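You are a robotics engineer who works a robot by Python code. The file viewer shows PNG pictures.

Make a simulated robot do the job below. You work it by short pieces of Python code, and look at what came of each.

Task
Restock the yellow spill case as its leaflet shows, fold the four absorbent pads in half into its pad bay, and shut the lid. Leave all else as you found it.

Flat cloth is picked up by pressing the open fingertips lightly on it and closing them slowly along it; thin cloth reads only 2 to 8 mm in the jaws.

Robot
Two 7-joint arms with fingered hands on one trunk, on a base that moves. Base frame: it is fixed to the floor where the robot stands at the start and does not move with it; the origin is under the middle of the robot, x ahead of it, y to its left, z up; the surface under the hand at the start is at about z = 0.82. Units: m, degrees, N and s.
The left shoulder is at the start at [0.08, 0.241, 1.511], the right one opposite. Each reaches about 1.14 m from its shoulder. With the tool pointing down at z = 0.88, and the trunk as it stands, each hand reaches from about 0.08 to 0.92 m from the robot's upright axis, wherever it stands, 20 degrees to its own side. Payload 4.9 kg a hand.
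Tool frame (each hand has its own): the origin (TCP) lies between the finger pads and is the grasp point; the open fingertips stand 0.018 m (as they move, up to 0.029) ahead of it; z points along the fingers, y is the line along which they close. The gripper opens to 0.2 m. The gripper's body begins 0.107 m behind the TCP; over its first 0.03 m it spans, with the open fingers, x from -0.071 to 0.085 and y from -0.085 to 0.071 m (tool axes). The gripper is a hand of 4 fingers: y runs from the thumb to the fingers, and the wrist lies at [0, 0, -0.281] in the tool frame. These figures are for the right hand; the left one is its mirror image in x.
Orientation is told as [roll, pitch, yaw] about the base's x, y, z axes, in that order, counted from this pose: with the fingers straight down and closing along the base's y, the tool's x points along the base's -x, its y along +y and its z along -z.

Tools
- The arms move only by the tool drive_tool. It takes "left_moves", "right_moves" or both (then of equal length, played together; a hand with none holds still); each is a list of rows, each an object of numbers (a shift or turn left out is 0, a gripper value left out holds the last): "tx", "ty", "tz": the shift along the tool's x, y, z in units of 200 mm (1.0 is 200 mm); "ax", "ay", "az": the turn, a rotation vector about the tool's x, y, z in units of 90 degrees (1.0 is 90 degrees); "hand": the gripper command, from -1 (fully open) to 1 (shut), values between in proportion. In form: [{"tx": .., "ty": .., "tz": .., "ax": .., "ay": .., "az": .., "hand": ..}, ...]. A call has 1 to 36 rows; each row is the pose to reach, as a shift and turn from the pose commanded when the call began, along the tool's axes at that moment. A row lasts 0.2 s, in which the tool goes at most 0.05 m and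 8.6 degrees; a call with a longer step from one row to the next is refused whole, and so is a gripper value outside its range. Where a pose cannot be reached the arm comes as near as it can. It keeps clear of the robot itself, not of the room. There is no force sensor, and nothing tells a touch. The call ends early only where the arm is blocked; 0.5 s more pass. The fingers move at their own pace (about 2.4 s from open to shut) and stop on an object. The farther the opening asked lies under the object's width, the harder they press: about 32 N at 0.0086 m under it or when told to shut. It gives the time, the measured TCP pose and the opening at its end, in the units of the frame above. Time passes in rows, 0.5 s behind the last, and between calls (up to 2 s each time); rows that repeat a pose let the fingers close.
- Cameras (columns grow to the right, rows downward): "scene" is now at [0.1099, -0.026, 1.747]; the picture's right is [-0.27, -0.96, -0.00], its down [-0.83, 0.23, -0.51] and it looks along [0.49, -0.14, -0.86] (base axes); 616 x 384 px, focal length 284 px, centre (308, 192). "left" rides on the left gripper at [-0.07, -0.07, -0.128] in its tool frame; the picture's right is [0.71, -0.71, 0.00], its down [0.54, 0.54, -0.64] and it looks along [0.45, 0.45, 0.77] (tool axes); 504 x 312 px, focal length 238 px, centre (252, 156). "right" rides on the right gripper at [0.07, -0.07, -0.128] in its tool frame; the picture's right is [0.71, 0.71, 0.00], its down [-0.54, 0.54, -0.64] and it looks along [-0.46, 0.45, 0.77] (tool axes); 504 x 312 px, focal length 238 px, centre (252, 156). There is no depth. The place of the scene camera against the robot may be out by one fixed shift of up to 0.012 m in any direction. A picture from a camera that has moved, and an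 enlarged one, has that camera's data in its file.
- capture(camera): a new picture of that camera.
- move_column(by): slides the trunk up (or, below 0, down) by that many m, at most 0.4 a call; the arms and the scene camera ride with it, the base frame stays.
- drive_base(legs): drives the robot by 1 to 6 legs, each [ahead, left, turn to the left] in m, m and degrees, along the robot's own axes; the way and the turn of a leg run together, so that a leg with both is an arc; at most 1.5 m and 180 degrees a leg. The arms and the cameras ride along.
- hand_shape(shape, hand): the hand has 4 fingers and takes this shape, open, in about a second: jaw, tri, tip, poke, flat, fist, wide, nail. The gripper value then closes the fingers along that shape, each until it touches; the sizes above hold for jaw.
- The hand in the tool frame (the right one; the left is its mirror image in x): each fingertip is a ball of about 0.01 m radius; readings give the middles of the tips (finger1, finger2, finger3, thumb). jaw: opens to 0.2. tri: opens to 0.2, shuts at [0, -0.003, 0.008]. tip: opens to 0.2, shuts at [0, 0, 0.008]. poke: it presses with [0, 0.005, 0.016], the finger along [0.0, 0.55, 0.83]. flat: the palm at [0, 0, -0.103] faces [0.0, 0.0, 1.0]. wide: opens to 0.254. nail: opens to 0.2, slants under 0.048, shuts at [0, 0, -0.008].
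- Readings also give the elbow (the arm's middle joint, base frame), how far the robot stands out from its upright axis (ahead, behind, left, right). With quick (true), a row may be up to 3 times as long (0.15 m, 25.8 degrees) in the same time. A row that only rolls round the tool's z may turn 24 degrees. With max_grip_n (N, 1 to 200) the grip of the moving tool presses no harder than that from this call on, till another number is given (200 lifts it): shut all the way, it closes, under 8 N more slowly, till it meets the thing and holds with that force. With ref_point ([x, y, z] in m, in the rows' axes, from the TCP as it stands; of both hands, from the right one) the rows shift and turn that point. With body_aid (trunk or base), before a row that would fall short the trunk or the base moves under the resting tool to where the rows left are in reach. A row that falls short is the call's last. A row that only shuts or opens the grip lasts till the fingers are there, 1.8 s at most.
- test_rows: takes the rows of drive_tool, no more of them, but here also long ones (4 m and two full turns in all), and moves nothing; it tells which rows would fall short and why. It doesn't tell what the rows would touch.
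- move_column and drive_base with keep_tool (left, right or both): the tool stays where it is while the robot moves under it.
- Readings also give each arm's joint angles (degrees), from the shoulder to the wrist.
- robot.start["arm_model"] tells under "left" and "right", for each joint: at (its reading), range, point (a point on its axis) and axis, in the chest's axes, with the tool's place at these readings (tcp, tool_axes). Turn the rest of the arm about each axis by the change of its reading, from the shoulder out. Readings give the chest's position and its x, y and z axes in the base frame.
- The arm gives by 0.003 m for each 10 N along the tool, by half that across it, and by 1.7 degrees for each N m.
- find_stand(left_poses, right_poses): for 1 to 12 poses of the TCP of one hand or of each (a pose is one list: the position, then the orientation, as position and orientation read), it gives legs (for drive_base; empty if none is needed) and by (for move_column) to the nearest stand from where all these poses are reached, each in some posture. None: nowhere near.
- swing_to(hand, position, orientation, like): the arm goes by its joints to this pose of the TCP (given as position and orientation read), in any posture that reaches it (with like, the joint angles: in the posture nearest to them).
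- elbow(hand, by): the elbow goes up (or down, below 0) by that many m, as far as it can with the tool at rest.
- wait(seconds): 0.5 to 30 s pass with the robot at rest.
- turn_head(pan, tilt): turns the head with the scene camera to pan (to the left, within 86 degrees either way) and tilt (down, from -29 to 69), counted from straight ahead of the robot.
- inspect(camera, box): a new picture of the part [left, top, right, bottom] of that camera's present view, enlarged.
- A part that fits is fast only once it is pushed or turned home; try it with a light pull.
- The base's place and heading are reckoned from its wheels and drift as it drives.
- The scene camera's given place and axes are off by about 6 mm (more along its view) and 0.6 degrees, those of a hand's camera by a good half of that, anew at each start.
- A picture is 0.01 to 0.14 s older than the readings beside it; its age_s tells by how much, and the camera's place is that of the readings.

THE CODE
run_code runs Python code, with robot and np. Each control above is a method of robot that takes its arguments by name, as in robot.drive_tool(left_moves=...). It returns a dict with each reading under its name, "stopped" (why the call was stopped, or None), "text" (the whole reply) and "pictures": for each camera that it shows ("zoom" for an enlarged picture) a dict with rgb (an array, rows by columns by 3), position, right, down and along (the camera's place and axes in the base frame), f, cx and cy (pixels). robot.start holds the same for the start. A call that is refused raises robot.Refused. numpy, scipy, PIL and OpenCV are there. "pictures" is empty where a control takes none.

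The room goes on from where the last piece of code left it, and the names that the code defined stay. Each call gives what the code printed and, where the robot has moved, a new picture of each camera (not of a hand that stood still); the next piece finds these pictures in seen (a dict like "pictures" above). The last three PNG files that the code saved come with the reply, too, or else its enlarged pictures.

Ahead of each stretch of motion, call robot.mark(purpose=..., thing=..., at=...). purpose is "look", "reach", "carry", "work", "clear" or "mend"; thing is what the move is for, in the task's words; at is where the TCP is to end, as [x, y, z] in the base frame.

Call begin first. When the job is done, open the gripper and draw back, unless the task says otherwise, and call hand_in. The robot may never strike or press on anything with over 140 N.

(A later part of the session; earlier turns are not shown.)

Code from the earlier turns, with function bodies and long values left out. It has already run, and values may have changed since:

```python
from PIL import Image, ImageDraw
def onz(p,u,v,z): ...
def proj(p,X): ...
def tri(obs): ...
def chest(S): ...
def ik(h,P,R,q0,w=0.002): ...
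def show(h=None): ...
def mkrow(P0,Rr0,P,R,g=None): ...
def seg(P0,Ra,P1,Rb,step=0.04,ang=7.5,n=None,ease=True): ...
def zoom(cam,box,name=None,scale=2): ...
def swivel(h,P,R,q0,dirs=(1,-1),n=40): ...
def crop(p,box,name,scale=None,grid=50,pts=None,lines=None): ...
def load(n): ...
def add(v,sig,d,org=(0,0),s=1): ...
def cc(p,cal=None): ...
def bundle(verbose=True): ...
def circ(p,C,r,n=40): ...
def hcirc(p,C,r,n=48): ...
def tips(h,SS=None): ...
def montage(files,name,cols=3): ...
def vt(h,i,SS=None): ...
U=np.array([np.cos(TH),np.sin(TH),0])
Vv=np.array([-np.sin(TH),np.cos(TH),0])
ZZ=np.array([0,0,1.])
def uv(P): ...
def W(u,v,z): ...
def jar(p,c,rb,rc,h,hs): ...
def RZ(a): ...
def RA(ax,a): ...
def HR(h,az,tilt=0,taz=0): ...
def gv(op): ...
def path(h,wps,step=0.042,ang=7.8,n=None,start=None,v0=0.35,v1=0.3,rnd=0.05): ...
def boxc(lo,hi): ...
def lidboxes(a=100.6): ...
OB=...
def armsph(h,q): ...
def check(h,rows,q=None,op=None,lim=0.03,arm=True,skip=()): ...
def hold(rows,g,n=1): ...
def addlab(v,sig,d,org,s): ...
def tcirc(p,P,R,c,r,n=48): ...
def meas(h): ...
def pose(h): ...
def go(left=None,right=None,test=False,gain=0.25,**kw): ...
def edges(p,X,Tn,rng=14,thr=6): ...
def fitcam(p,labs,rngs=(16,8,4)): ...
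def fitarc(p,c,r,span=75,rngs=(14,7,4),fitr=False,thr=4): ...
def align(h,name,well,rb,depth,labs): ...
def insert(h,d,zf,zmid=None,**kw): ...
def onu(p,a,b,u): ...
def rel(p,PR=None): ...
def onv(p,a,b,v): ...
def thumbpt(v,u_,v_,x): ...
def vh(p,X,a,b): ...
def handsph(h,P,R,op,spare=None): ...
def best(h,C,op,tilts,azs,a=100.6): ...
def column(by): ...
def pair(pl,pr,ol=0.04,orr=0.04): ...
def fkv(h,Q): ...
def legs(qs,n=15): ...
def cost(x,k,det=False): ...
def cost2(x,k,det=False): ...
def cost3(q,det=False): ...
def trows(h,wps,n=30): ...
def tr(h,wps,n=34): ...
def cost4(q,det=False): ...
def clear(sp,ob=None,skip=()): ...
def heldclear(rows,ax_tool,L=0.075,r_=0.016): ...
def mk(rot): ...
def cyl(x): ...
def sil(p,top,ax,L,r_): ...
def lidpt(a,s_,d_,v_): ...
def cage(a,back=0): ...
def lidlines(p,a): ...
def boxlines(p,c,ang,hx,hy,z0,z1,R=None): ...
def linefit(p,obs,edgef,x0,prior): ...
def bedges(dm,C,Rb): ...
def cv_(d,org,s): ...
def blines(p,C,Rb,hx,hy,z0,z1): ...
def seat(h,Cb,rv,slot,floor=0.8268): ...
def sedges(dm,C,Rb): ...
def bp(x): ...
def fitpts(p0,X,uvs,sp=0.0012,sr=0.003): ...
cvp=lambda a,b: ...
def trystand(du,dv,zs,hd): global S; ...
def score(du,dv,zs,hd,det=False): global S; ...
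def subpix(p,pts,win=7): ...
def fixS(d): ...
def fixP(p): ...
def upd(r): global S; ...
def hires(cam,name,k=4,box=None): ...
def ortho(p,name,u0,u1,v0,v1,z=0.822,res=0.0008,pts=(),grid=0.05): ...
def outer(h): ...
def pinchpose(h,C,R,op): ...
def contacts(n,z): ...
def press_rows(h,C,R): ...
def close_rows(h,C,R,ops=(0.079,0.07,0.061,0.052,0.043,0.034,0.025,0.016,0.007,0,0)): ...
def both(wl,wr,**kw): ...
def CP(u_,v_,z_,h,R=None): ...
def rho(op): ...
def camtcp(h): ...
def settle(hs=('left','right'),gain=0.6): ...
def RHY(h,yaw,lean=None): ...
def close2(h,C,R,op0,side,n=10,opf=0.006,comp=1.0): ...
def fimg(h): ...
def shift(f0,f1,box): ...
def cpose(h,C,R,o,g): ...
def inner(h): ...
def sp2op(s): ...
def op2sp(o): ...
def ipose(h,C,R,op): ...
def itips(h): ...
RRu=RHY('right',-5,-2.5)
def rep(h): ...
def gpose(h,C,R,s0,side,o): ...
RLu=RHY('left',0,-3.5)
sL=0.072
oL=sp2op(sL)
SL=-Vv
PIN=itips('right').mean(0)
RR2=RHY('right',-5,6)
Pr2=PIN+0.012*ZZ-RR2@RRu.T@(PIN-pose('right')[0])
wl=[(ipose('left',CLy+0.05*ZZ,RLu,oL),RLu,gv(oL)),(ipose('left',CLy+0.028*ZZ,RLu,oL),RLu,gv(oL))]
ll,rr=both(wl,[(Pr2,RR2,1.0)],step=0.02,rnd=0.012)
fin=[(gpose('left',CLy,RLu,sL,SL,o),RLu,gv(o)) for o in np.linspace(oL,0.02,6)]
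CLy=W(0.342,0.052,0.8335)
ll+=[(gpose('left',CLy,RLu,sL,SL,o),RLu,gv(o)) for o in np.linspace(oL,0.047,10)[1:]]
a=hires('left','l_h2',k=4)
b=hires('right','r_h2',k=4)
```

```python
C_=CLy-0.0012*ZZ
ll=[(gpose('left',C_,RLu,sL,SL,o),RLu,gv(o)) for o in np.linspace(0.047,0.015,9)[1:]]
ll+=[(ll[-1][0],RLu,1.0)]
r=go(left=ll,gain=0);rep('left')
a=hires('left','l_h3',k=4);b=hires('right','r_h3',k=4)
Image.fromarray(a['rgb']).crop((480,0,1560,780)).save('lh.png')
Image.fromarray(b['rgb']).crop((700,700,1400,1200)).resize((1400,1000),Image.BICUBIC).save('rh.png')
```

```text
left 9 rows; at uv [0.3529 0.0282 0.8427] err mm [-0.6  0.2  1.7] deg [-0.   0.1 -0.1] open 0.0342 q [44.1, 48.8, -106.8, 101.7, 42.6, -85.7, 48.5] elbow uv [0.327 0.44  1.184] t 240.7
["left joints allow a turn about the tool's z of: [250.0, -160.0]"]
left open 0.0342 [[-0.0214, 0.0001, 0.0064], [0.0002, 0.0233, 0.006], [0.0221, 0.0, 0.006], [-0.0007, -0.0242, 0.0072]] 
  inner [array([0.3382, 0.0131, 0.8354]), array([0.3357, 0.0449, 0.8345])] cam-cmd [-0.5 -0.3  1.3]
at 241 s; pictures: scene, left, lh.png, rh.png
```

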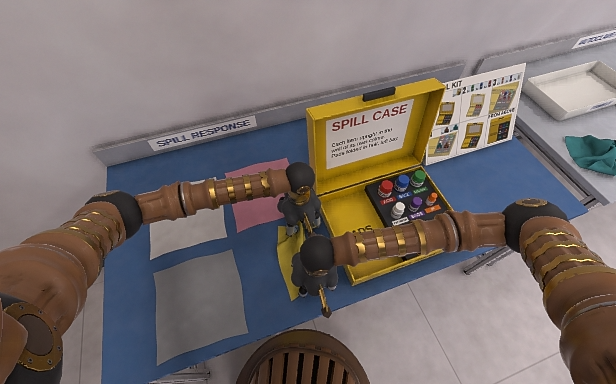

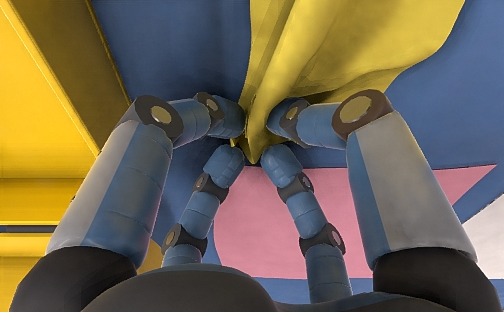

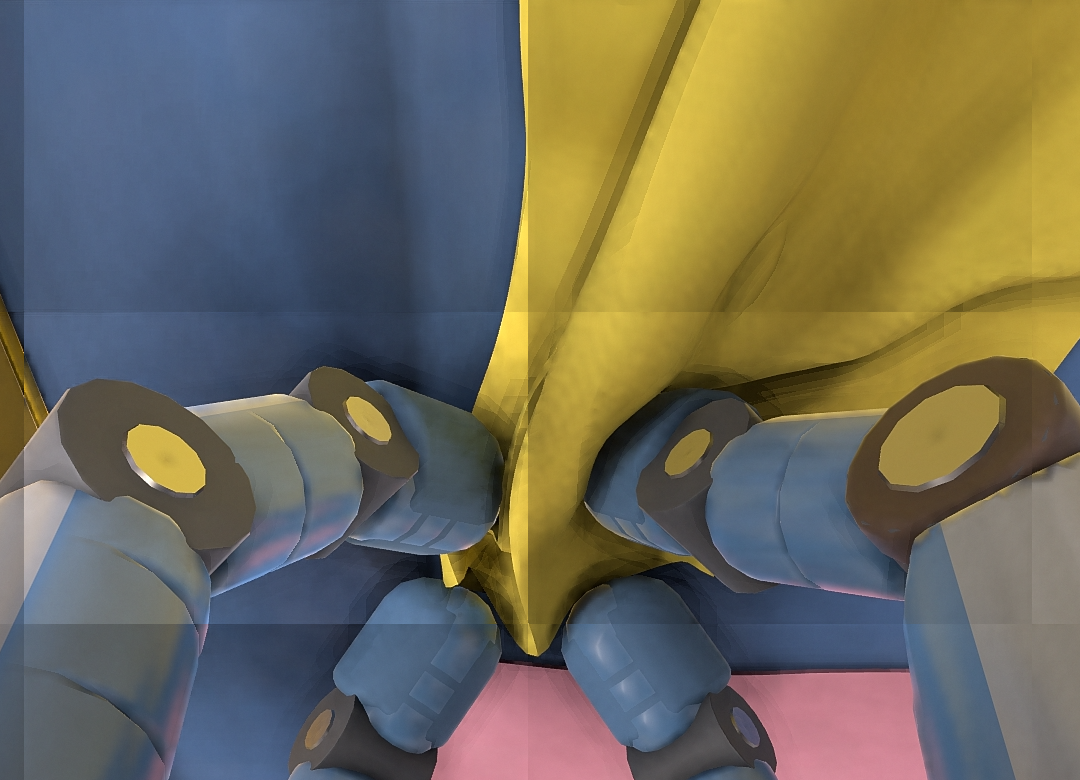

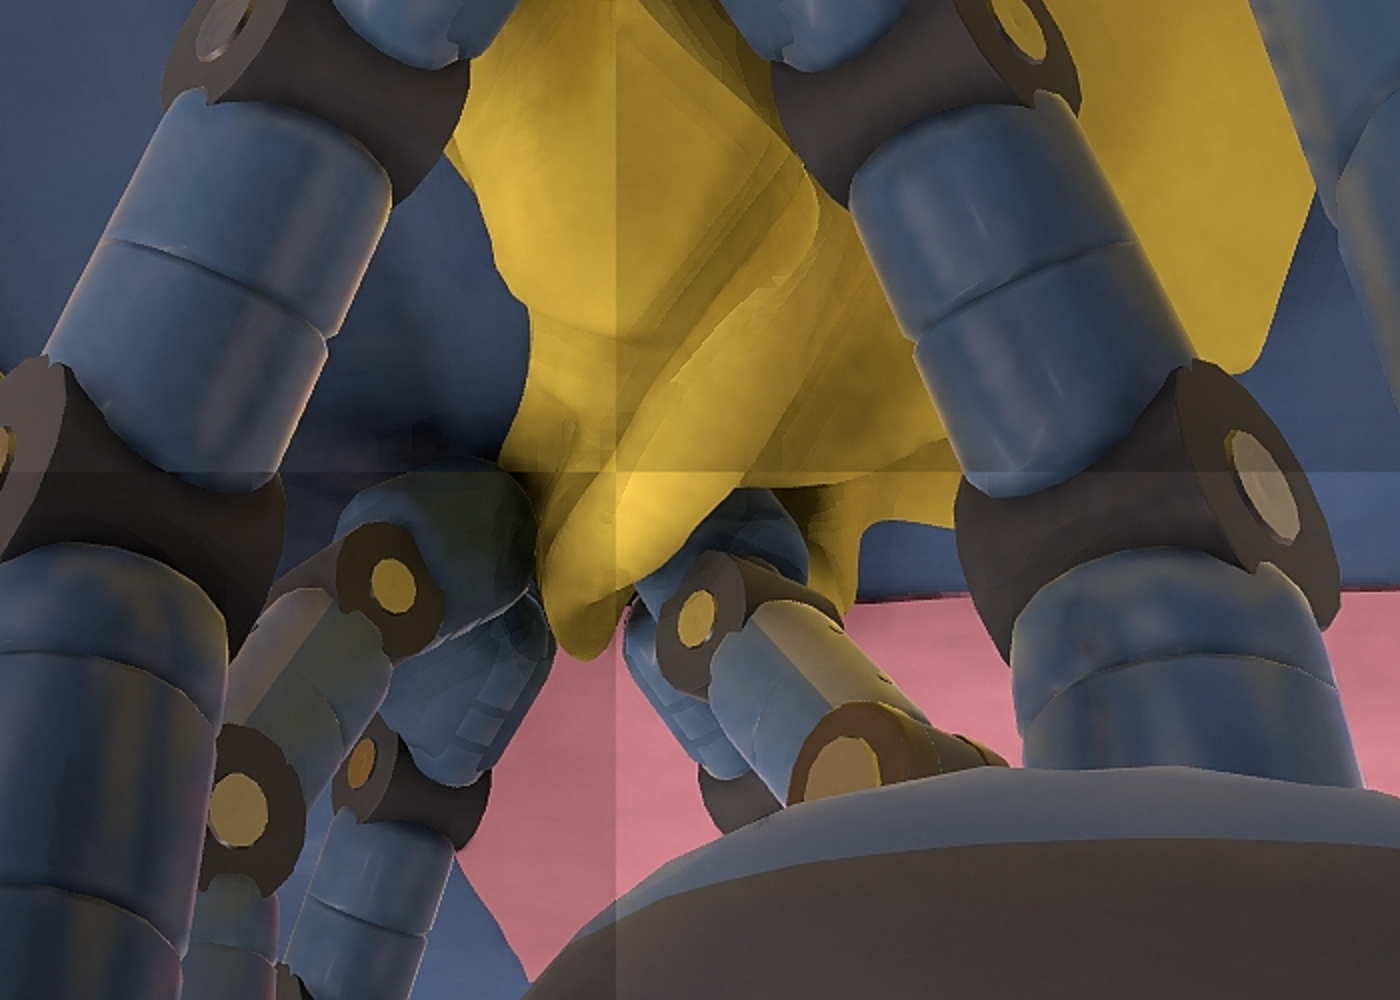

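```python
PL,RL_=pose('left');PR_,RR_=pose('right')
robot.mark(purpose='carry',thing='yellow absorbent pad',at=[float(x) for x in W(0.157,0.045,0.895)])
ll,rr=both([(W(0.353,0.040,0.895),RLu,1.0)],[(W(0.157,0.045,0.895),RR2,1.0)],step=0.012)
ll=[(PL,RL_,1.0)]*2+ll;rr=[(PR_,RR_,1.0)]*2+rr
r=go(left=ll,right=rr,gain=0,max_grip_n=6);rep('left');rep('right')
a=hires('left','l_h4',k=2);b=hires('right','r_h4',k=2)
Image.fromarray(np.vstack([a['rgb'],b['rgb']])).save('hands.png')
zoom('scene',[250,190,370,320],'z1',scale=2)
```

```text
left 9 rows; at uv [0.3518 0.0388 0.8979] err mm [-1.2 -1.2  2.9] deg [-0.   0.1 -0.1] open 0.0271 q [46.1, 51.3, -105.0, 108.8, 45.3, -90.7, 50.1] elbow uv [0.338 0.456 1.202] t 243.0
right 9 rows; at uv [0.1568 0.0444 0.8944] err mm [-0.2 -0.6 -0.6] deg [-0.1  0.3 -0.1] open 0.0189 q [30.1, 59.8, -122.6, 123.9, 41.1, -83.3, 38.4] elbow uv [ 0.011 -0.34   1.244] t 243.0
["left joints allow a turn about the tool's z of: [250.0, -160.0]", "right joints allow a turn about the tool's z of: [190.0, -250.0]"]
left open 0.0271 [[-0.0152, 0.0007, 0.0044], [0.0001, 0.0156, 0.0043], [0.0158, -0.0003, 0.0056], [0.0003, -0.0184, 0.0048]] 
  inner [array([0.3419, 0.0275, 0.8929]), array([0.3394, 0.052 , 0.8924])] cam-cmd [-1.3 -0.2  1.4]
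right open 0.0189 [[0.0131, -0.0005, 0.0052], [-0.0014, 0.0152, 0.0057], [-0.0138, -0.0002, 0.0052], [-0.0008, -0.0145, 0.0052]] 
  inner [array([0.1698, 0.053 , 0.8899]), array([0.166 , 0.0336, 0.8902])] cam-cmd [ 0.4 -1.1  0.1]
at 243 s; pictures: scene, right, left, hands.png, z1.png
```

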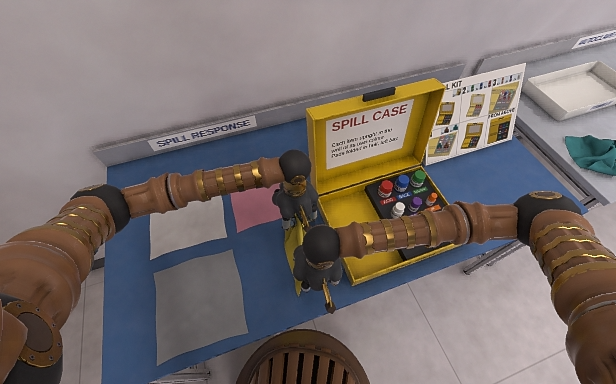

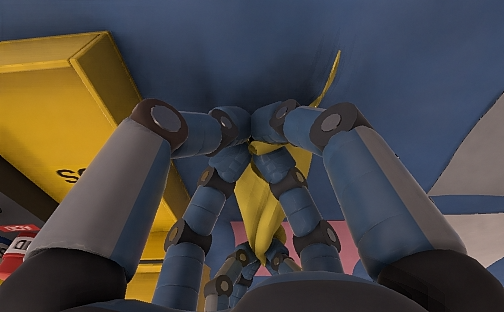

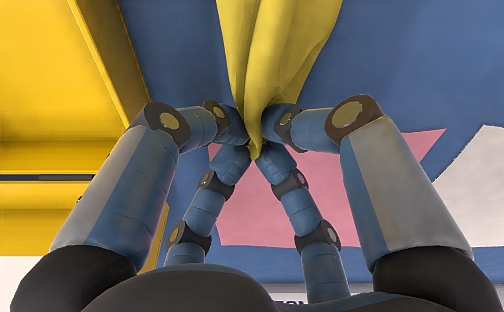

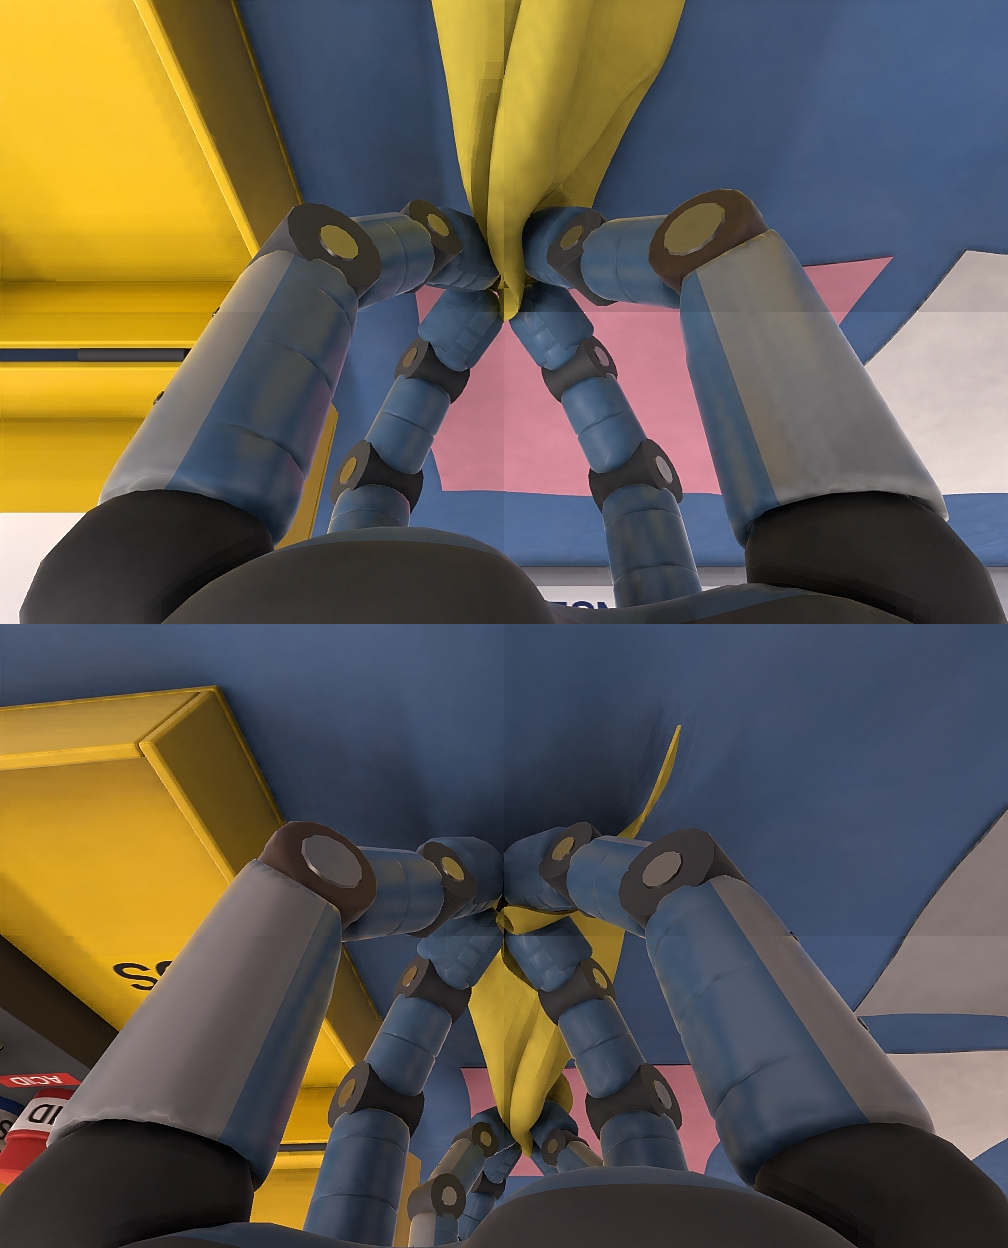

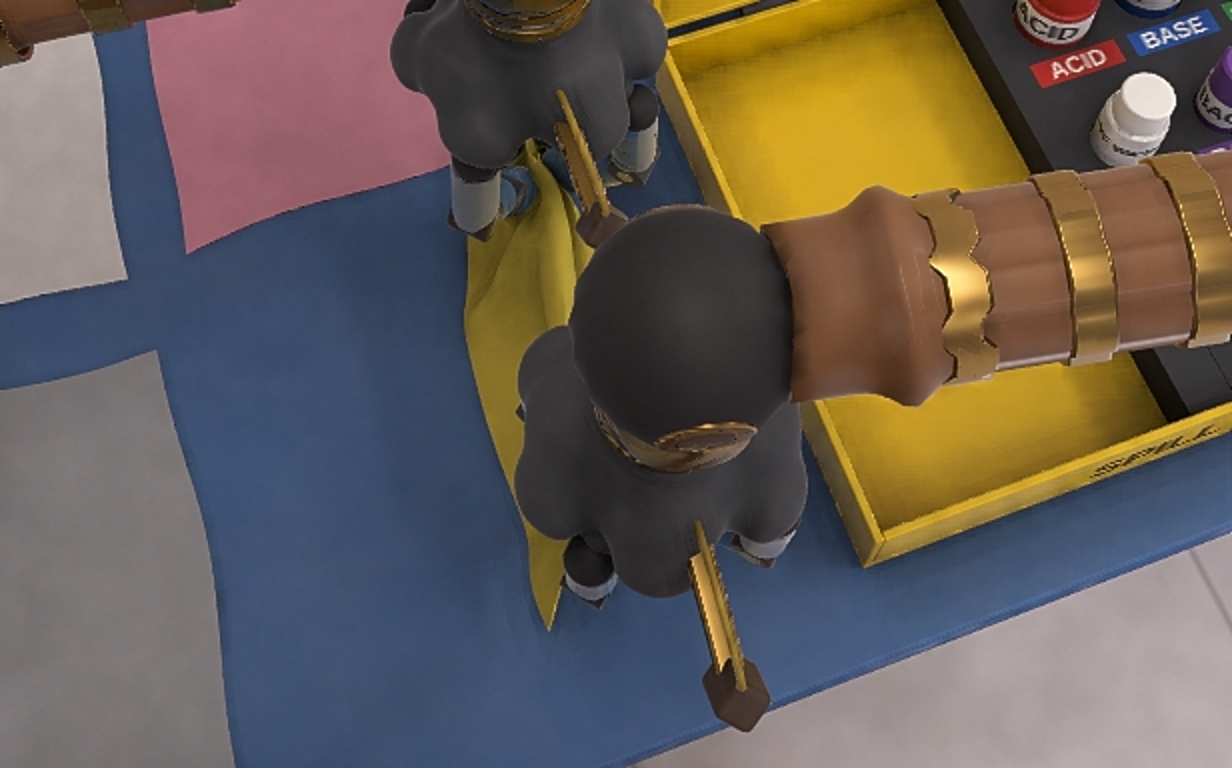

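```python
RR3=RHY('right',0,3)
robot.mark(purpose='carry',thing='yellow absorbent pad',at=[float(x) for x in W(0.142,0.02,0.975)])
ll,rr=both([(W(0.356,0.02,0.975),RLu,1.0)],[(W(0.142,0.02,0.975),RR3,1.0)],step=0.02)
check('left',ll);check('right',rr)
r=go(left=ll,right=rr,gain=0.3);rep('left');rep('right')
a=hires('left','l_h5',k=2);b=hires('right','r_h5',k=2)
Image.fromarray(np.vstack([a['rgb'],b['rgb']])).save('hands.png')
zoom('scene',[260,180,380,310],'z1',scale=2)
```

```text
left 6 rows; close: {} ik err 0.0 q [ 41.  55. -97. 112.  51. -98.  53.] elbow [0.36 0.43 1.23]
right 6 rows; close: {} ik err 0.0 q [  33.   67. -117.  132.   52.  -87.   33.] elbow [ 0.01 -0.38  1.3 ]
left 6 rows; at uv [0.353  0.0194 0.9769] err mm [-3.  -0.6  1.9] deg [-0.   0.1 -0.1] open 0.0268 q [41.8, 54.8, -97.4, 113.2, 51.2, -97.9, 53.2] elbow uv [0.36  0.434 1.227] t 244.9
right 6 rows; at uv [0.1437 0.0203 0.9746] err mm [ 1.7  0.3 -0.4] deg [ 0.2 -0.2 -0.2] open 0.0188 q [32.8, 66.8, -117.2, 132.8, 51.5, -86.9, 34.2] elbow uv [ 0.01  -0.376  1.298] t 244.9
["left joints allow a turn about the tool's z of: [250.0, -140.0]", "right joints allow a turn about the tool's z of: [170.0, -240.0]"]
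left open 0.0268 [[-0.0152, 0.0007, 0.0044], [0.0001, 0.0156, 0.0043], [0.0158, -0.0003, 0.0056], [0.0003, -0.0184, 0.0048]] 
  inner [array([0.343 , 0.0082, 0.9719]), array([0.3405, 0.0326, 0.9714])] cam-cmd [-1.1 -1.  -0.2]
right open 0.0188 [[0.0131, -0.0005, 0.0052], [-0.0014, 0.0152, 0.0057], [-0.0138, -0.0002, 0.0052], [-0.0008, -0.0145, 0.0052]] 
  inner [array([0.1558, 0.03  , 0.9696]), array([0.1536, 0.0103, 0.9699])] cam-cmd [-1.  -1.8 -0.1]
at 245 s; pictures: scene, right, left, hands.png, z1.png
```

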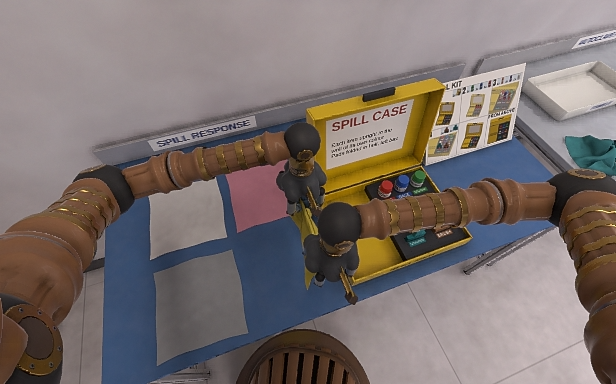

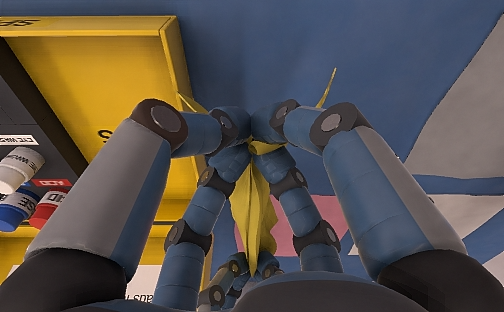

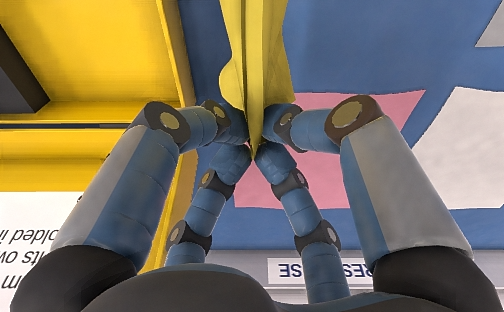

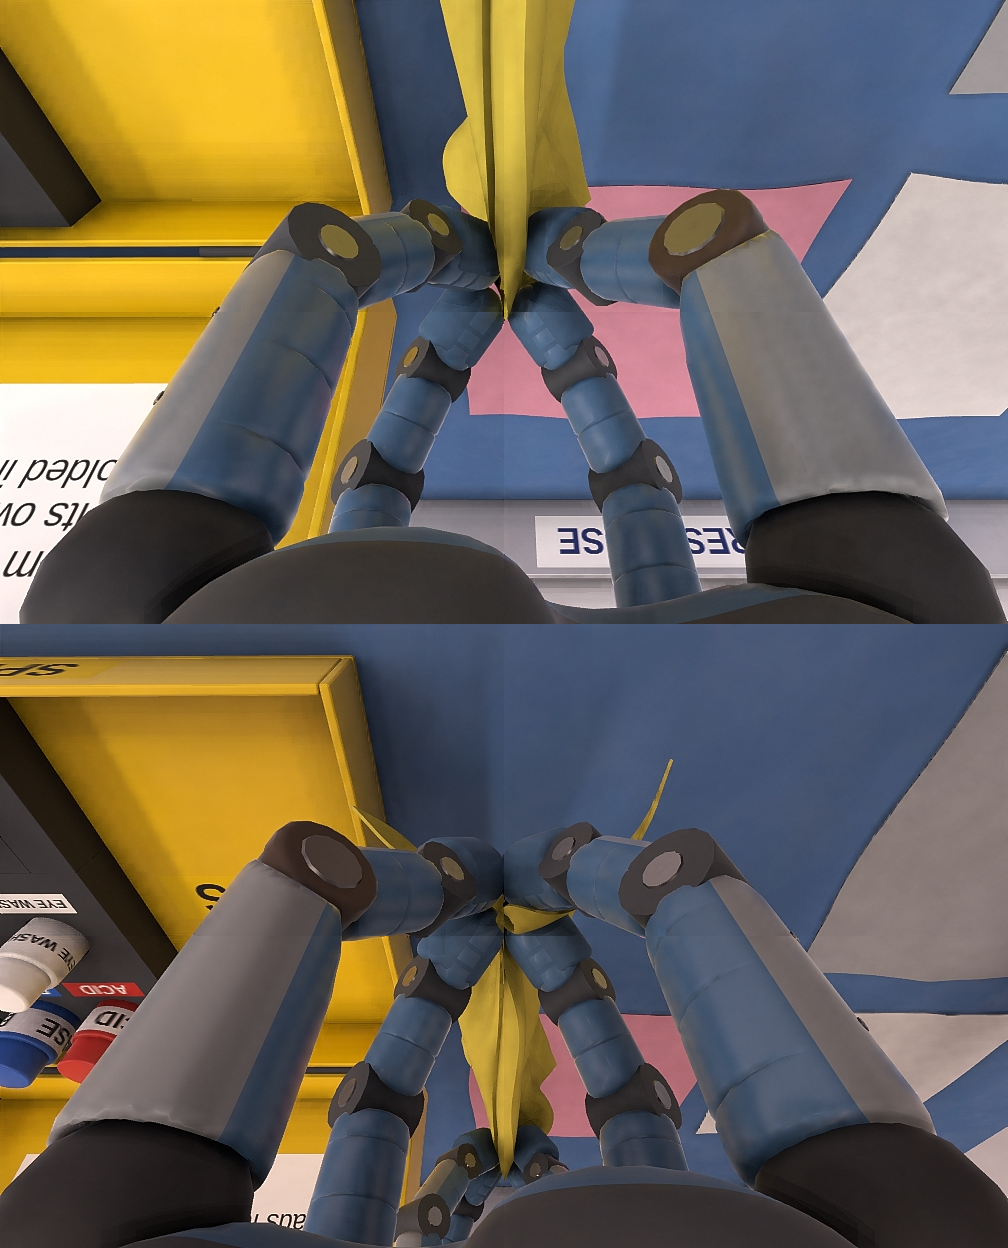

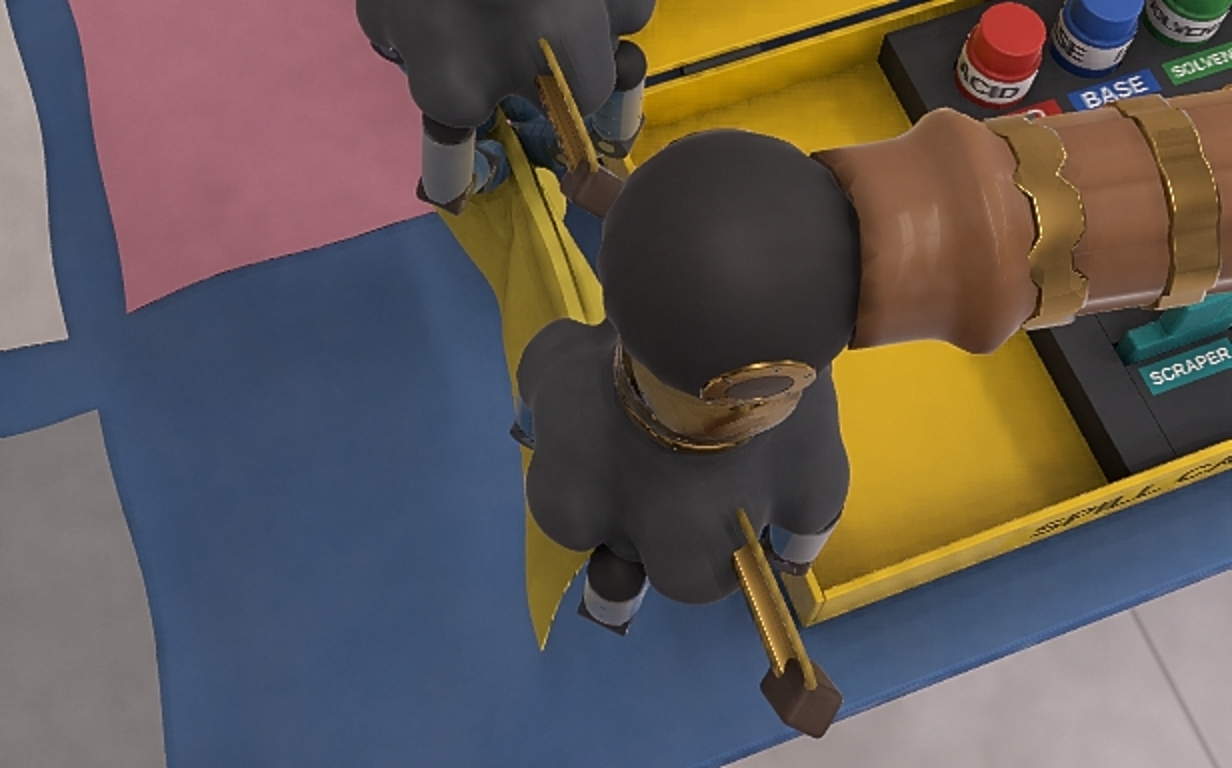

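```python
print(OB)
s=hires('scene','s_h5',k=4,box=[260,180,380,310]);a=hires('left','l_h5',k=4);b=hires('right','r_h5',k=4)
Image.fromarray(s['rgb']).crop((1100,760,1500,1240)).resize((1000,1200),Image.BICUBIC).save('sc.png')
Image.fromarray(a['rgb']).crop((700,0,1400,700)).resize((1050,1050),Image.BICUBIC).save('lh.png')
Image.fromarray(b['rgb']).crop((600,200,1500,1200)).save('rh.png')
```

```text
{'lid_top': (array([ 0.493 , -0.2665,  1.015 ]), array([0.155 , 0.2095, 0.0025]), array([[-0.184 ,  0.    ,  0.9829],
       [ 0.    ,  1.    ,  0.    ],
       [-0.9829,  0.    , -0.184 ]])), 'lid_L': (array([ 0.4665, -0.0595,  1.0199]), array([0.155 , 0.0025, 0.0295]), array([[-0.184 ,  0.    ,  0.9829],
       [ 0.    ,  1.    ,  0.    ],
       [-0.9829,  0.    , -0.184 ]])), 'lid_R': (array([ 0.4665, -0.4735,  1.0199]), array([0.155 , 0.0025, 0.0295]), array([[-0.184 ,  0.    ,  0.9829],
       [ 0.    ,  1.    ,  0.    ],
       [-0.9829,  0.    , -0.184 ]])), 'lid_F': (array([ 0.4946, -0.2665,  1.1698]), array([0.0025, 0.2095, 0.0295]), array([[-0.184 ,  0.    ,  0.9829],
       [ 0.    ,  1.    ,  0.    ],
       [-0.9829,  0.    , -0.184 ]])), 'lid_B': (array([ 0.4385, -0.2665,  0.87  ]), array([0.0025, 0.2095, 0.0295]), array([[-0.184 ,  0.    ,  0.9829],
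       [ 0.    ,  1.    ,  0.    ],
       [-0.9829,  0.    , -0.184 ]])), 'handle': (array([ 0.4857, -0.265 ,  1.1852]), array([0.011, 0.055, 0.01 ]), array([[-0.184 ,  0.    ,  0.9829],
       [ 0.    ,  1.    ,  0.    ],
       [-0.9829,  0.    , -0.184 ]])), 'wall': (array([1.036, 0.   , 1.5  ]), array([0.164, 2.   , 1.5  ]), array([[1., 0., 0.],
       [0., 1., 0.],
       [0., 0., 1.]])), 'splash': (array([0.8493, 0.    , 0.456 ]), array([0.0067, 2.    , 0.456 ]), array([[1., 0., 0.],
       [0., 1., 0.],
       [0., 0., 1.]])), 'table': (array([ 0.455, -0.155,  0.76 ]), array([0.395, 0.825, 0.06 ]), array([[1., 0., 0.],
       [0., 1., 0.],
       [0., 0., 1.]])), 'cL': (array([ 0.253 , -0.0595,  0.846 ]), array([0.155 , 0.0025, 0.026 ]), array([[1., 0., 0.],
       [0., 1., 0.],
       [0., 0., 1.]])), 'cR': (array([ 0.253 , -0.4725,  0.846 ]), array([0.155 , 0.0025, 0.026 ]), array([[1., 0., 0.],
       [0., 1., 0.],
       [0., 0., 1.]])), 'cF': (array([ 0.1005, -0.266 ,  0.846 ]), array([0.0025, 0.209 , 0.026 ]), array([[1., 0., 0.],
       [0., 1., 0.],
       [0., 0., 1.]])), 'cB': (array([ 0.4055, -0.266 ,  0.846 ]), array([0.0025, 0.209 , 0.026 ]), array([[1., 0., 0.],
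       [0., 1., 0.],
       [0., 0., 1.]])), 'foam': (array([ 0.2525, -0.3575,  0.8381]), array([0.1525, 0.1125, 0.0181]), array([[1., 0., 0.],
       [0., 1., 0.],
       [0., 0., 1.]])), 'leaf': (array([ 0.505, -0.736,  0.955]), array([0.003, 0.212, 0.151]), array([[ 0.8601,  0.    ,  0.5101],
       [ 0.    ,  1.    ,  0.    ],
       [-0.5101,  0.    ,  0.8601]])), 'leafbase': (array([ 0.525 , -0.7355,  0.823 ]), array([0.095 , 0.2125, 0.003 ]), array([[1., 0., 0.],
       [0., 1., 0.],
       [0., 0., 1.]])), 'strut': (array([ 0.555, -0.75 ,  0.91 ]), array([0.055, 0.15 , 0.09 ]), array([[1., 0., 0.],
       [0., 1., 0.],
       [0., 0., 1.]]))}
at 245 s; pictures: sc.png, lh.png, rh.png
```

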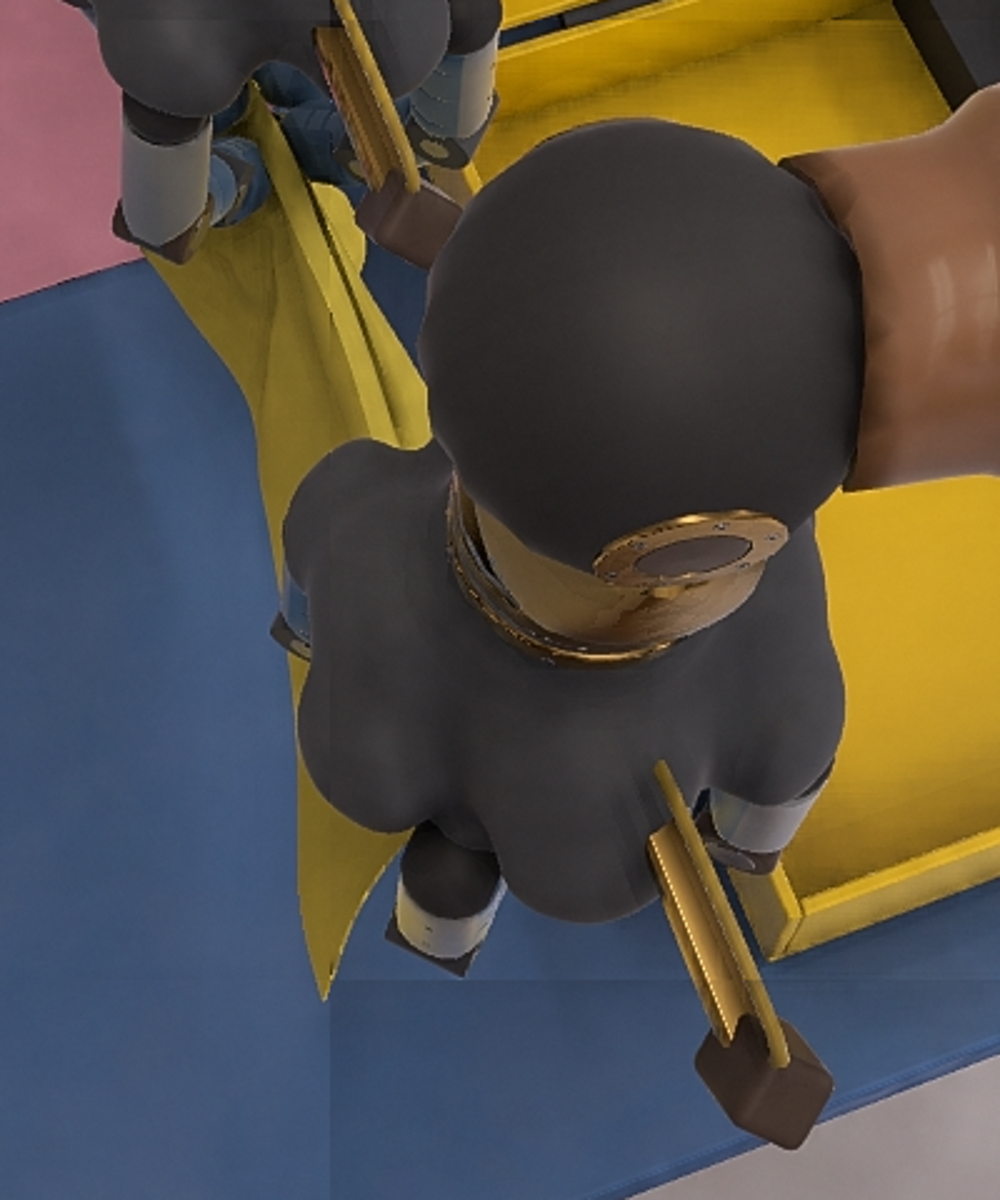

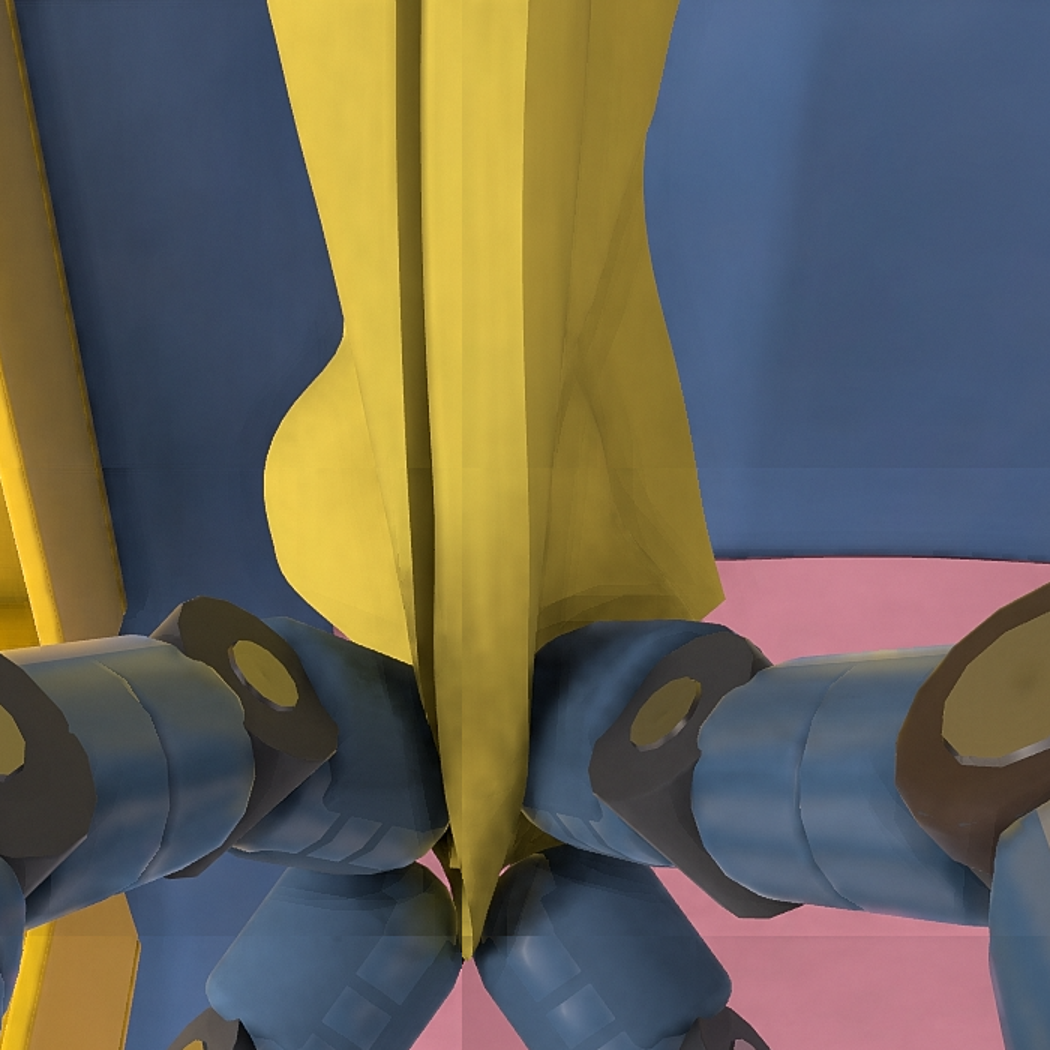

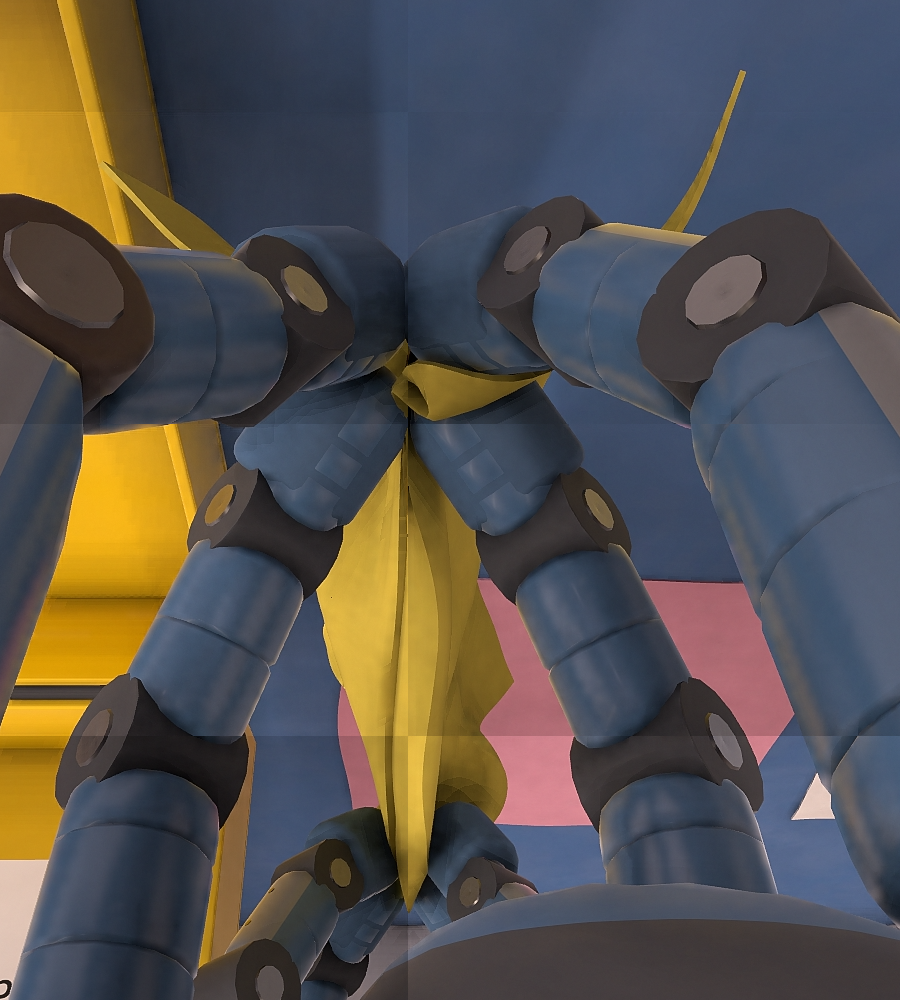

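```python
sC=cc(s);aC=rel(a,meas('left'));bC=rel(b,meas('right'))
X,e=tri([(sC,1100+325/2.5,760+1000/2.5),(bC,600+742,200+72)]);print('near-left',uv(X),e)
X,e=tri([(aC,700+723/1.5,602/1.5),(bC,600+513,200+682)]);print('far-left',uv(X),e)
for z in(0.93,0.91,0.89):print('near-right',z,uv(onz(bC,600+103,200+162,z)))
X,e=tri([(aC,700+467/1.5,960/1.5),(bC,600+411,200+912)]);print('far apex',uv(X),e)
def PINP(h): return itips(h).mean(0)
print(uv(PINP('left')),uv(PINP('right')))
```

```text
near-left [0.1142 0.0842 0.9171] [0.001, 0.001]
far-left [0.3622 0.0592 0.8986] [0.001, 0.001]
near-right 0.93 [ 0.1263 -0.0387  0.93  ]
near-right 0.91 [ 0.1368 -0.0458  0.91  ]
near-right 0.89 [ 0.1474 -0.0528  0.89  ]
far apex [0.3596 0.019  0.9828] [0.0002, 0.0002]
[0.3418 0.0204 0.9716] [0.1547 0.0202 0.9698]
at 245 s; pictures: none, as the robot has not moved
```

```python
def offs(h):
    P,R=meas(h);return R.T@(PINP(h)-P)
OFF={h:offs(h) for h in('left','right')};print(OFF)
def RB(h,lean,tilt,yaw=0):
    """lean: wrist toward the robot (-u), tilt: wrist toward -v"""
    return RA(U,tilt)@RHY(h,yaw,-lean if h=='left' else lean)
def PP(h,u_,v_,z_,lean,tilt,g=1.0,yaw=0):
    R=RB(h,lean,tilt,yaw);return (W(u_,v_,z_)-R@OFF[h],R,g)
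print(uv(RB('left',8,15)[:,2]),uv(RB('right',8,15)[:,2]))
uL,uR=0.352,0.163
way=[(-0.02,0.925,8,0,-0.006),(-0.07,0.900,10,5,-0.004),(-0.14,0.893,8,12,0),(-0.19,0.848,6,16,0)]
wl=[PP('left',uL+d,v_,z_,le,ti) for v_,z_,le,ti,d in way];wr=[PP('right',uR+d,v_,z_,le*0.8,ti) for v_,z_,le,ti,d in way]
ll,rr=both(wl,wr,step=0.022,rnd=0.025)
check('left',ll,op=0.018);check('right',rr,op=0.014);pair(ll,rr,0.018,0.014)
check('left',ll[-1:],op=0.045);check('right',rr[-1:],op=0.045)
go(left=ll,right=rr,test=True)
```

```text
{'left': array([-0.0074, -0.0088,  0.0046]), 'right': array([-0.0076,  0.0075,  0.0055])}
[ 0.1392  0.2563 -0.9565] [ 0.1392  0.2563 -0.9565]
left 13 rows; close: {'lid_L': (0.019, 6), 'lid_B': (0.003, 12), 'table': (0.011, 12), 'cL': (0.017, 5), 'cB': (0.0, 12), 'foam': (0.008, 12), 'acidB': (0.024, 12), 'acidC': (0.024, 12)} ik err 0.0 q [-11.  59. -84.  47.  56. -89.  43.] elbow [0.28 0.12 1.26]
right 13 rows; close: {'table': (0.011, 12), 'cL': (0.015, 5), 'cF': (-0.001, 12), 'foam': (0.01, 12), 'scr': (0.029, 12)} ik err 0.0 q [  58.   76. -132.  111.   70.  -45.  -12.] elbow [-0.15 -0.46  1.36]
arms apart (0.038, 3)
left 1 rows; close: {'lid_B': (-0.006, 0), 'table': (0.007, 0), 'cB': (-0.008, 0), 'foam': (-0.0, 0), 'acidB': (0.024, 0), 'acidC': (0.024, 0), 'eyeB': (0.025, 0), 'eyeC': (0.029, 0)} ik err 0.0 q [-10.  60. -87.  47.  59. -87.  43.] elbow [0.28 0.12 1.27]
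right 1 rows; close: {'table': (0.007, 0), 'cF': (-0.011, 0), 'foam': (0.0, 0), 'scr': (0.025, 0)} ik err 0.0 q [  63.   69. -127.  111.   67.  -54.  -16.] elbow [-0.19 -0.45  1.31]
13 rows: every row is in reach
left fingertips at the last pose, as now bent (base frame): [[0.38, -0.144, 0.846], [0.4, -0.142, 0.848], [0.396, -0.121, 0.853], [0.372, -0.121, 0.852]]
right fingertips at the last pose, as now bent (base frame): [[0.168, -0.158, 0.849], [0.188, -0.153, 0.85], [0.19, -0.173, 0.845], [0.17, -0.176, 0.844]]
at 245 s; pictures: scene
```

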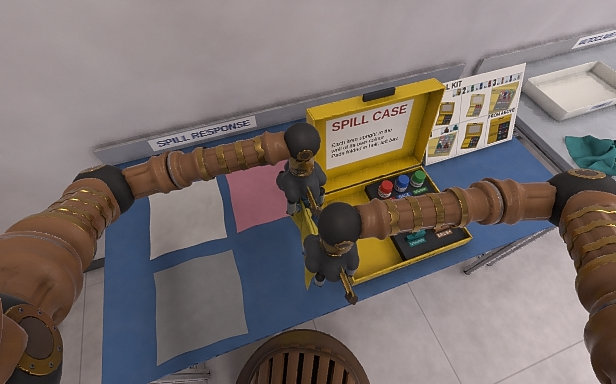

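```python
def mc(h,P,R,op):
    cl=clear(handsph(h,P,R,op));k=min(cl,key=cl.get);return k,round(cl[k],4)
for z_ in(0.85,0.858):
  for ti in(0,8,14):
    for le,lr in((4,0),(8,0),(8,3),(12,4)):
        A=PP('left',0.350,-0.19,z_,le,ti);B=PP('right',0.165,-0.19,z_,lr,ti)
        SA=handsph('left',A[0],A[1],0.045);SB=handsph('right',B[0],B[1],0.045)
        print(z_,ti,le,lr,mc('left',A[0],A[1],0.018),mc('left',A[0],A[1],0.045),mc('right',B[0],B[1],0.014),mc('right',B[0],B[1],0.045),round(float((np.linalg.norm(SA[:,None,:3]-SB[None,:,:3],axis=2)-SA[:,None,3]-SB[None,:,3]).min()),3))
```

```text
0.85 0 4 0 ('cB', 0.0059) ('cB', -0.002) ('cF', 0.0129) ('cF', 0.0031) 0.028
0.85 0 8 0 ('cB', 0.0091) ('cB', 0.0003) ('cF', 0.0129) ('cF', 0.0031) 0.022
0.85 0 8 3 ('cB', 0.0091) ('cB', 0.0003) ('cF', 0.0101) ('cF', 0.0008) 0.028
0.85 0 12 4 ('cB', 0.012) ('cB', 0.0032) ('cF', 0.0091) ('cF', 0.0001) 0.024
0.85 8 4 0 ('cB', 0.0043) ('cB', -0.0052) ('cF', 0.0105) ('cF', 0.0002) 0.028
0.85 8 8 0 ('cB', 0.0072) ('cB', -0.0015) ('cF', 0.0105) ('cF', 0.0002) 0.022
0.85 8 8 3 ('cB', 0.0072) ('cB', -0.0015) ('cF', 0.0077) ('cF', -0.0031) 0.028
0.85 8 12 4 ('cB', 0.0103) ('cB', 0.0017) ('cF', 0.0065) ('cF', -0.0041) 0.024
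0.85 14 4 0 ('cB', 0.0018) ('cB', -0.0063) ('cF', 0.0079) ('cF', -0.0026) 0.028
0.85 14 8 0 ('cB', 0.0057) ('cB', -0.0037) ('cF', 0.0079) ('cF', -0.0026) 0.022
0.85 14 8 3 ('cB', 0.0057) ('cB', -0.0037) ('cF', 0.0046) ('cF', -0.0052) 0.028
0.85 14 12 4 ('cB', 0.0091) ('cB', -0.0003) ('cF', 0.0035) ('cF', -0.0062) 0.024
0.858 0 4 0 ('cB', 0.0097) ('cB', 0.001) ('cF', 0.017) ('cF', 0.0076) 0.028
0.858 0 8 0 ('cB', 0.0121) ('cB', 0.0032) ('cF', 0.017) ('cF', 0.0076) 0.022
0.858 0 8 3 ('cB', 0.0121) ('cB', 0.0032) ('cF', 0.0147) ('cF', 0.0051) 0.028
0.858 0 12 4 ('cB', 0.014) ('cB', 0.0054) ('cF', 0.014) ('cF', 0.0042) 0.024
0.858 8 4 0 ('cB', 0.008) ('cB', -0.0012) ('cF', 0.015) ('cF', 0.0044) 0.028
0.858 8 8 0 ('cB', 0.0108) ('cB', 0.0016) ('cF', 0.015) ('cF', 0.0044) 0.022
0.858 8 8 3 ('cB', 0.0108) ('cB', 0.0016) ('cF', 0.0122) ('cF', 0.0018) 0.028
0.858 8 12 4 ('cB', 0.0132) ('cB', 0.004) ('cF', 0.0112) ('cF', 0.001) 0.024
0.858 14 4 0 ('cB', 0.0061) ('cB', -0.003) ('cF', 0.0126) ('cF', 0.0023) 0.028
0.858 14 8 0 ('cB', 0.0092) ('cB', 0.0001) ('cF', 0.0126) ('cF', 0.0023) 0.022
0.858 14 8 3 ('cB', 0.0092) ('cB', 0.0001) ('cF', 0.0098) ('cF', -0.0009) 0.028
0.858 14 12 4 ('cB', 0.0123) ('cB', 0.0028) ('cF', 0.0089) ('cF', -0.002) 0.024
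at 245 s; pictures: none, as the robot has not moved
```

```python
uL,uR=0.350,0.164
way=[(-0.02,0.925,8,3,0,-0.005),(-0.07,0.900,10,4,3,-0.003),(-0.145,0.893,9,2,6,0),(-0.195,0.855,8,0,8,0)]
wl=[PP('left',uL+d,v_,z_,le,ti) for v_,z_,le,lr,ti,d in way];wr=[PP('right',uR+d,v_,z_,lr,ti) for v_,z_,le,lr,ti,d in way]
ll,rr=both(wl,wr,step=0.02,rnd=0.025)
check('left',ll,op=0.018);check('right',rr,op=0.014);pair(ll,rr,0.018,0.014)
robot.mark(purpose='carry',thing='yellow absorbent pad',at=[float(x) for x in rr[-1][0]])
r=go(left=ll,right=rr,gain=0.3);rep('left');rep('right')
a=hires('left','l_h6',k=2);b=hires('right','r_h6',k=2)
Image.fromarray(np.vstack([a['rgb'],b['rgb']])).save('hands.png')
zoom('scene',[305,170,425,300],'z1',scale=2)
```

```text
left 15 rows; close: {'lid_L': (0.02, 7), 'lid_B': (0.013, 14), 'table': (0.02, 14), 'cL': (0.016, 6), 'cB': (0.01, 14), 'foam': (0.015, 14), 'acidB': (0.029, 14), 'acidC': (0.028, 14)} ik err 0.0 q [ -2.  57. -86.  61.  51. -86.  48.] elbow [0.31 0.16 1.25]
right 15 rows; close: {'table': (0.021, 14), 'cL': (0.016, 6), 'cF': (0.012, 14), 'foam': (0.019, 14)} ik err 0.0 q [  54.   74. -129.  112.   65.  -57.   -5.] elbow [-0.13 -0.46  1.35]
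arms apart (0.023, 13)
left 15 rows; at uv [ 0.3613 -0.1985  0.8625] err mm [ 0.5 -1.6  1.5] deg [-0.3 -0.2  0.2] open 0.0267 q [-0.6, 56.3, -86.2, 63.6, 50.1, -86.7, 49.6] elbow uv [0.309 0.169 1.244] t 249.2
right 15 rows; at uv [ 0.153  -0.1971  0.8602] err mm [-0.3 -1.4 -0.2] deg [-0.1 -0.2  0. ] open 0.0188 q [54.1, 74.6, -128.8, 113.2, 63.4, -57.7, -3.1] elbow uv [-0.132 -0.46   1.347] t 249.2
["left joints allow a turn about the tool's z of: [230.0, -140.0]", "right joints allow a turn about the tool's z of: [230.0, -180.0]"]
left open 0.0267 [[-0.0152, 0.0007, 0.0044], [-0.0002, 0.0156, 0.0039], [0.0158, -0.0003, 0.0056], [0.0003, -0.018, 0.0057]] 
  inner [array([ 0.3518, -0.2089,  0.8552]), array([ 0.3497, -0.1847,  0.8569])] cam-cmd [-0.2  0.4  0.3]
right open 0.0188 [[0.0131, -0.0005, 0.0052], [-0.0008, 0.0148, 0.005], [-0.0138, -0.0002, 0.0052], [-0.0008, -0.0145, 0.0052]] 
  inner [array([ 0.1641, -0.1866,  0.8566]), array([ 0.1627, -0.2062,  0.8537])] cam-cmd [-0.5  0.5 -0.4]
at 249 s; pictures: scene, right, left, hands.png, z1.png
```

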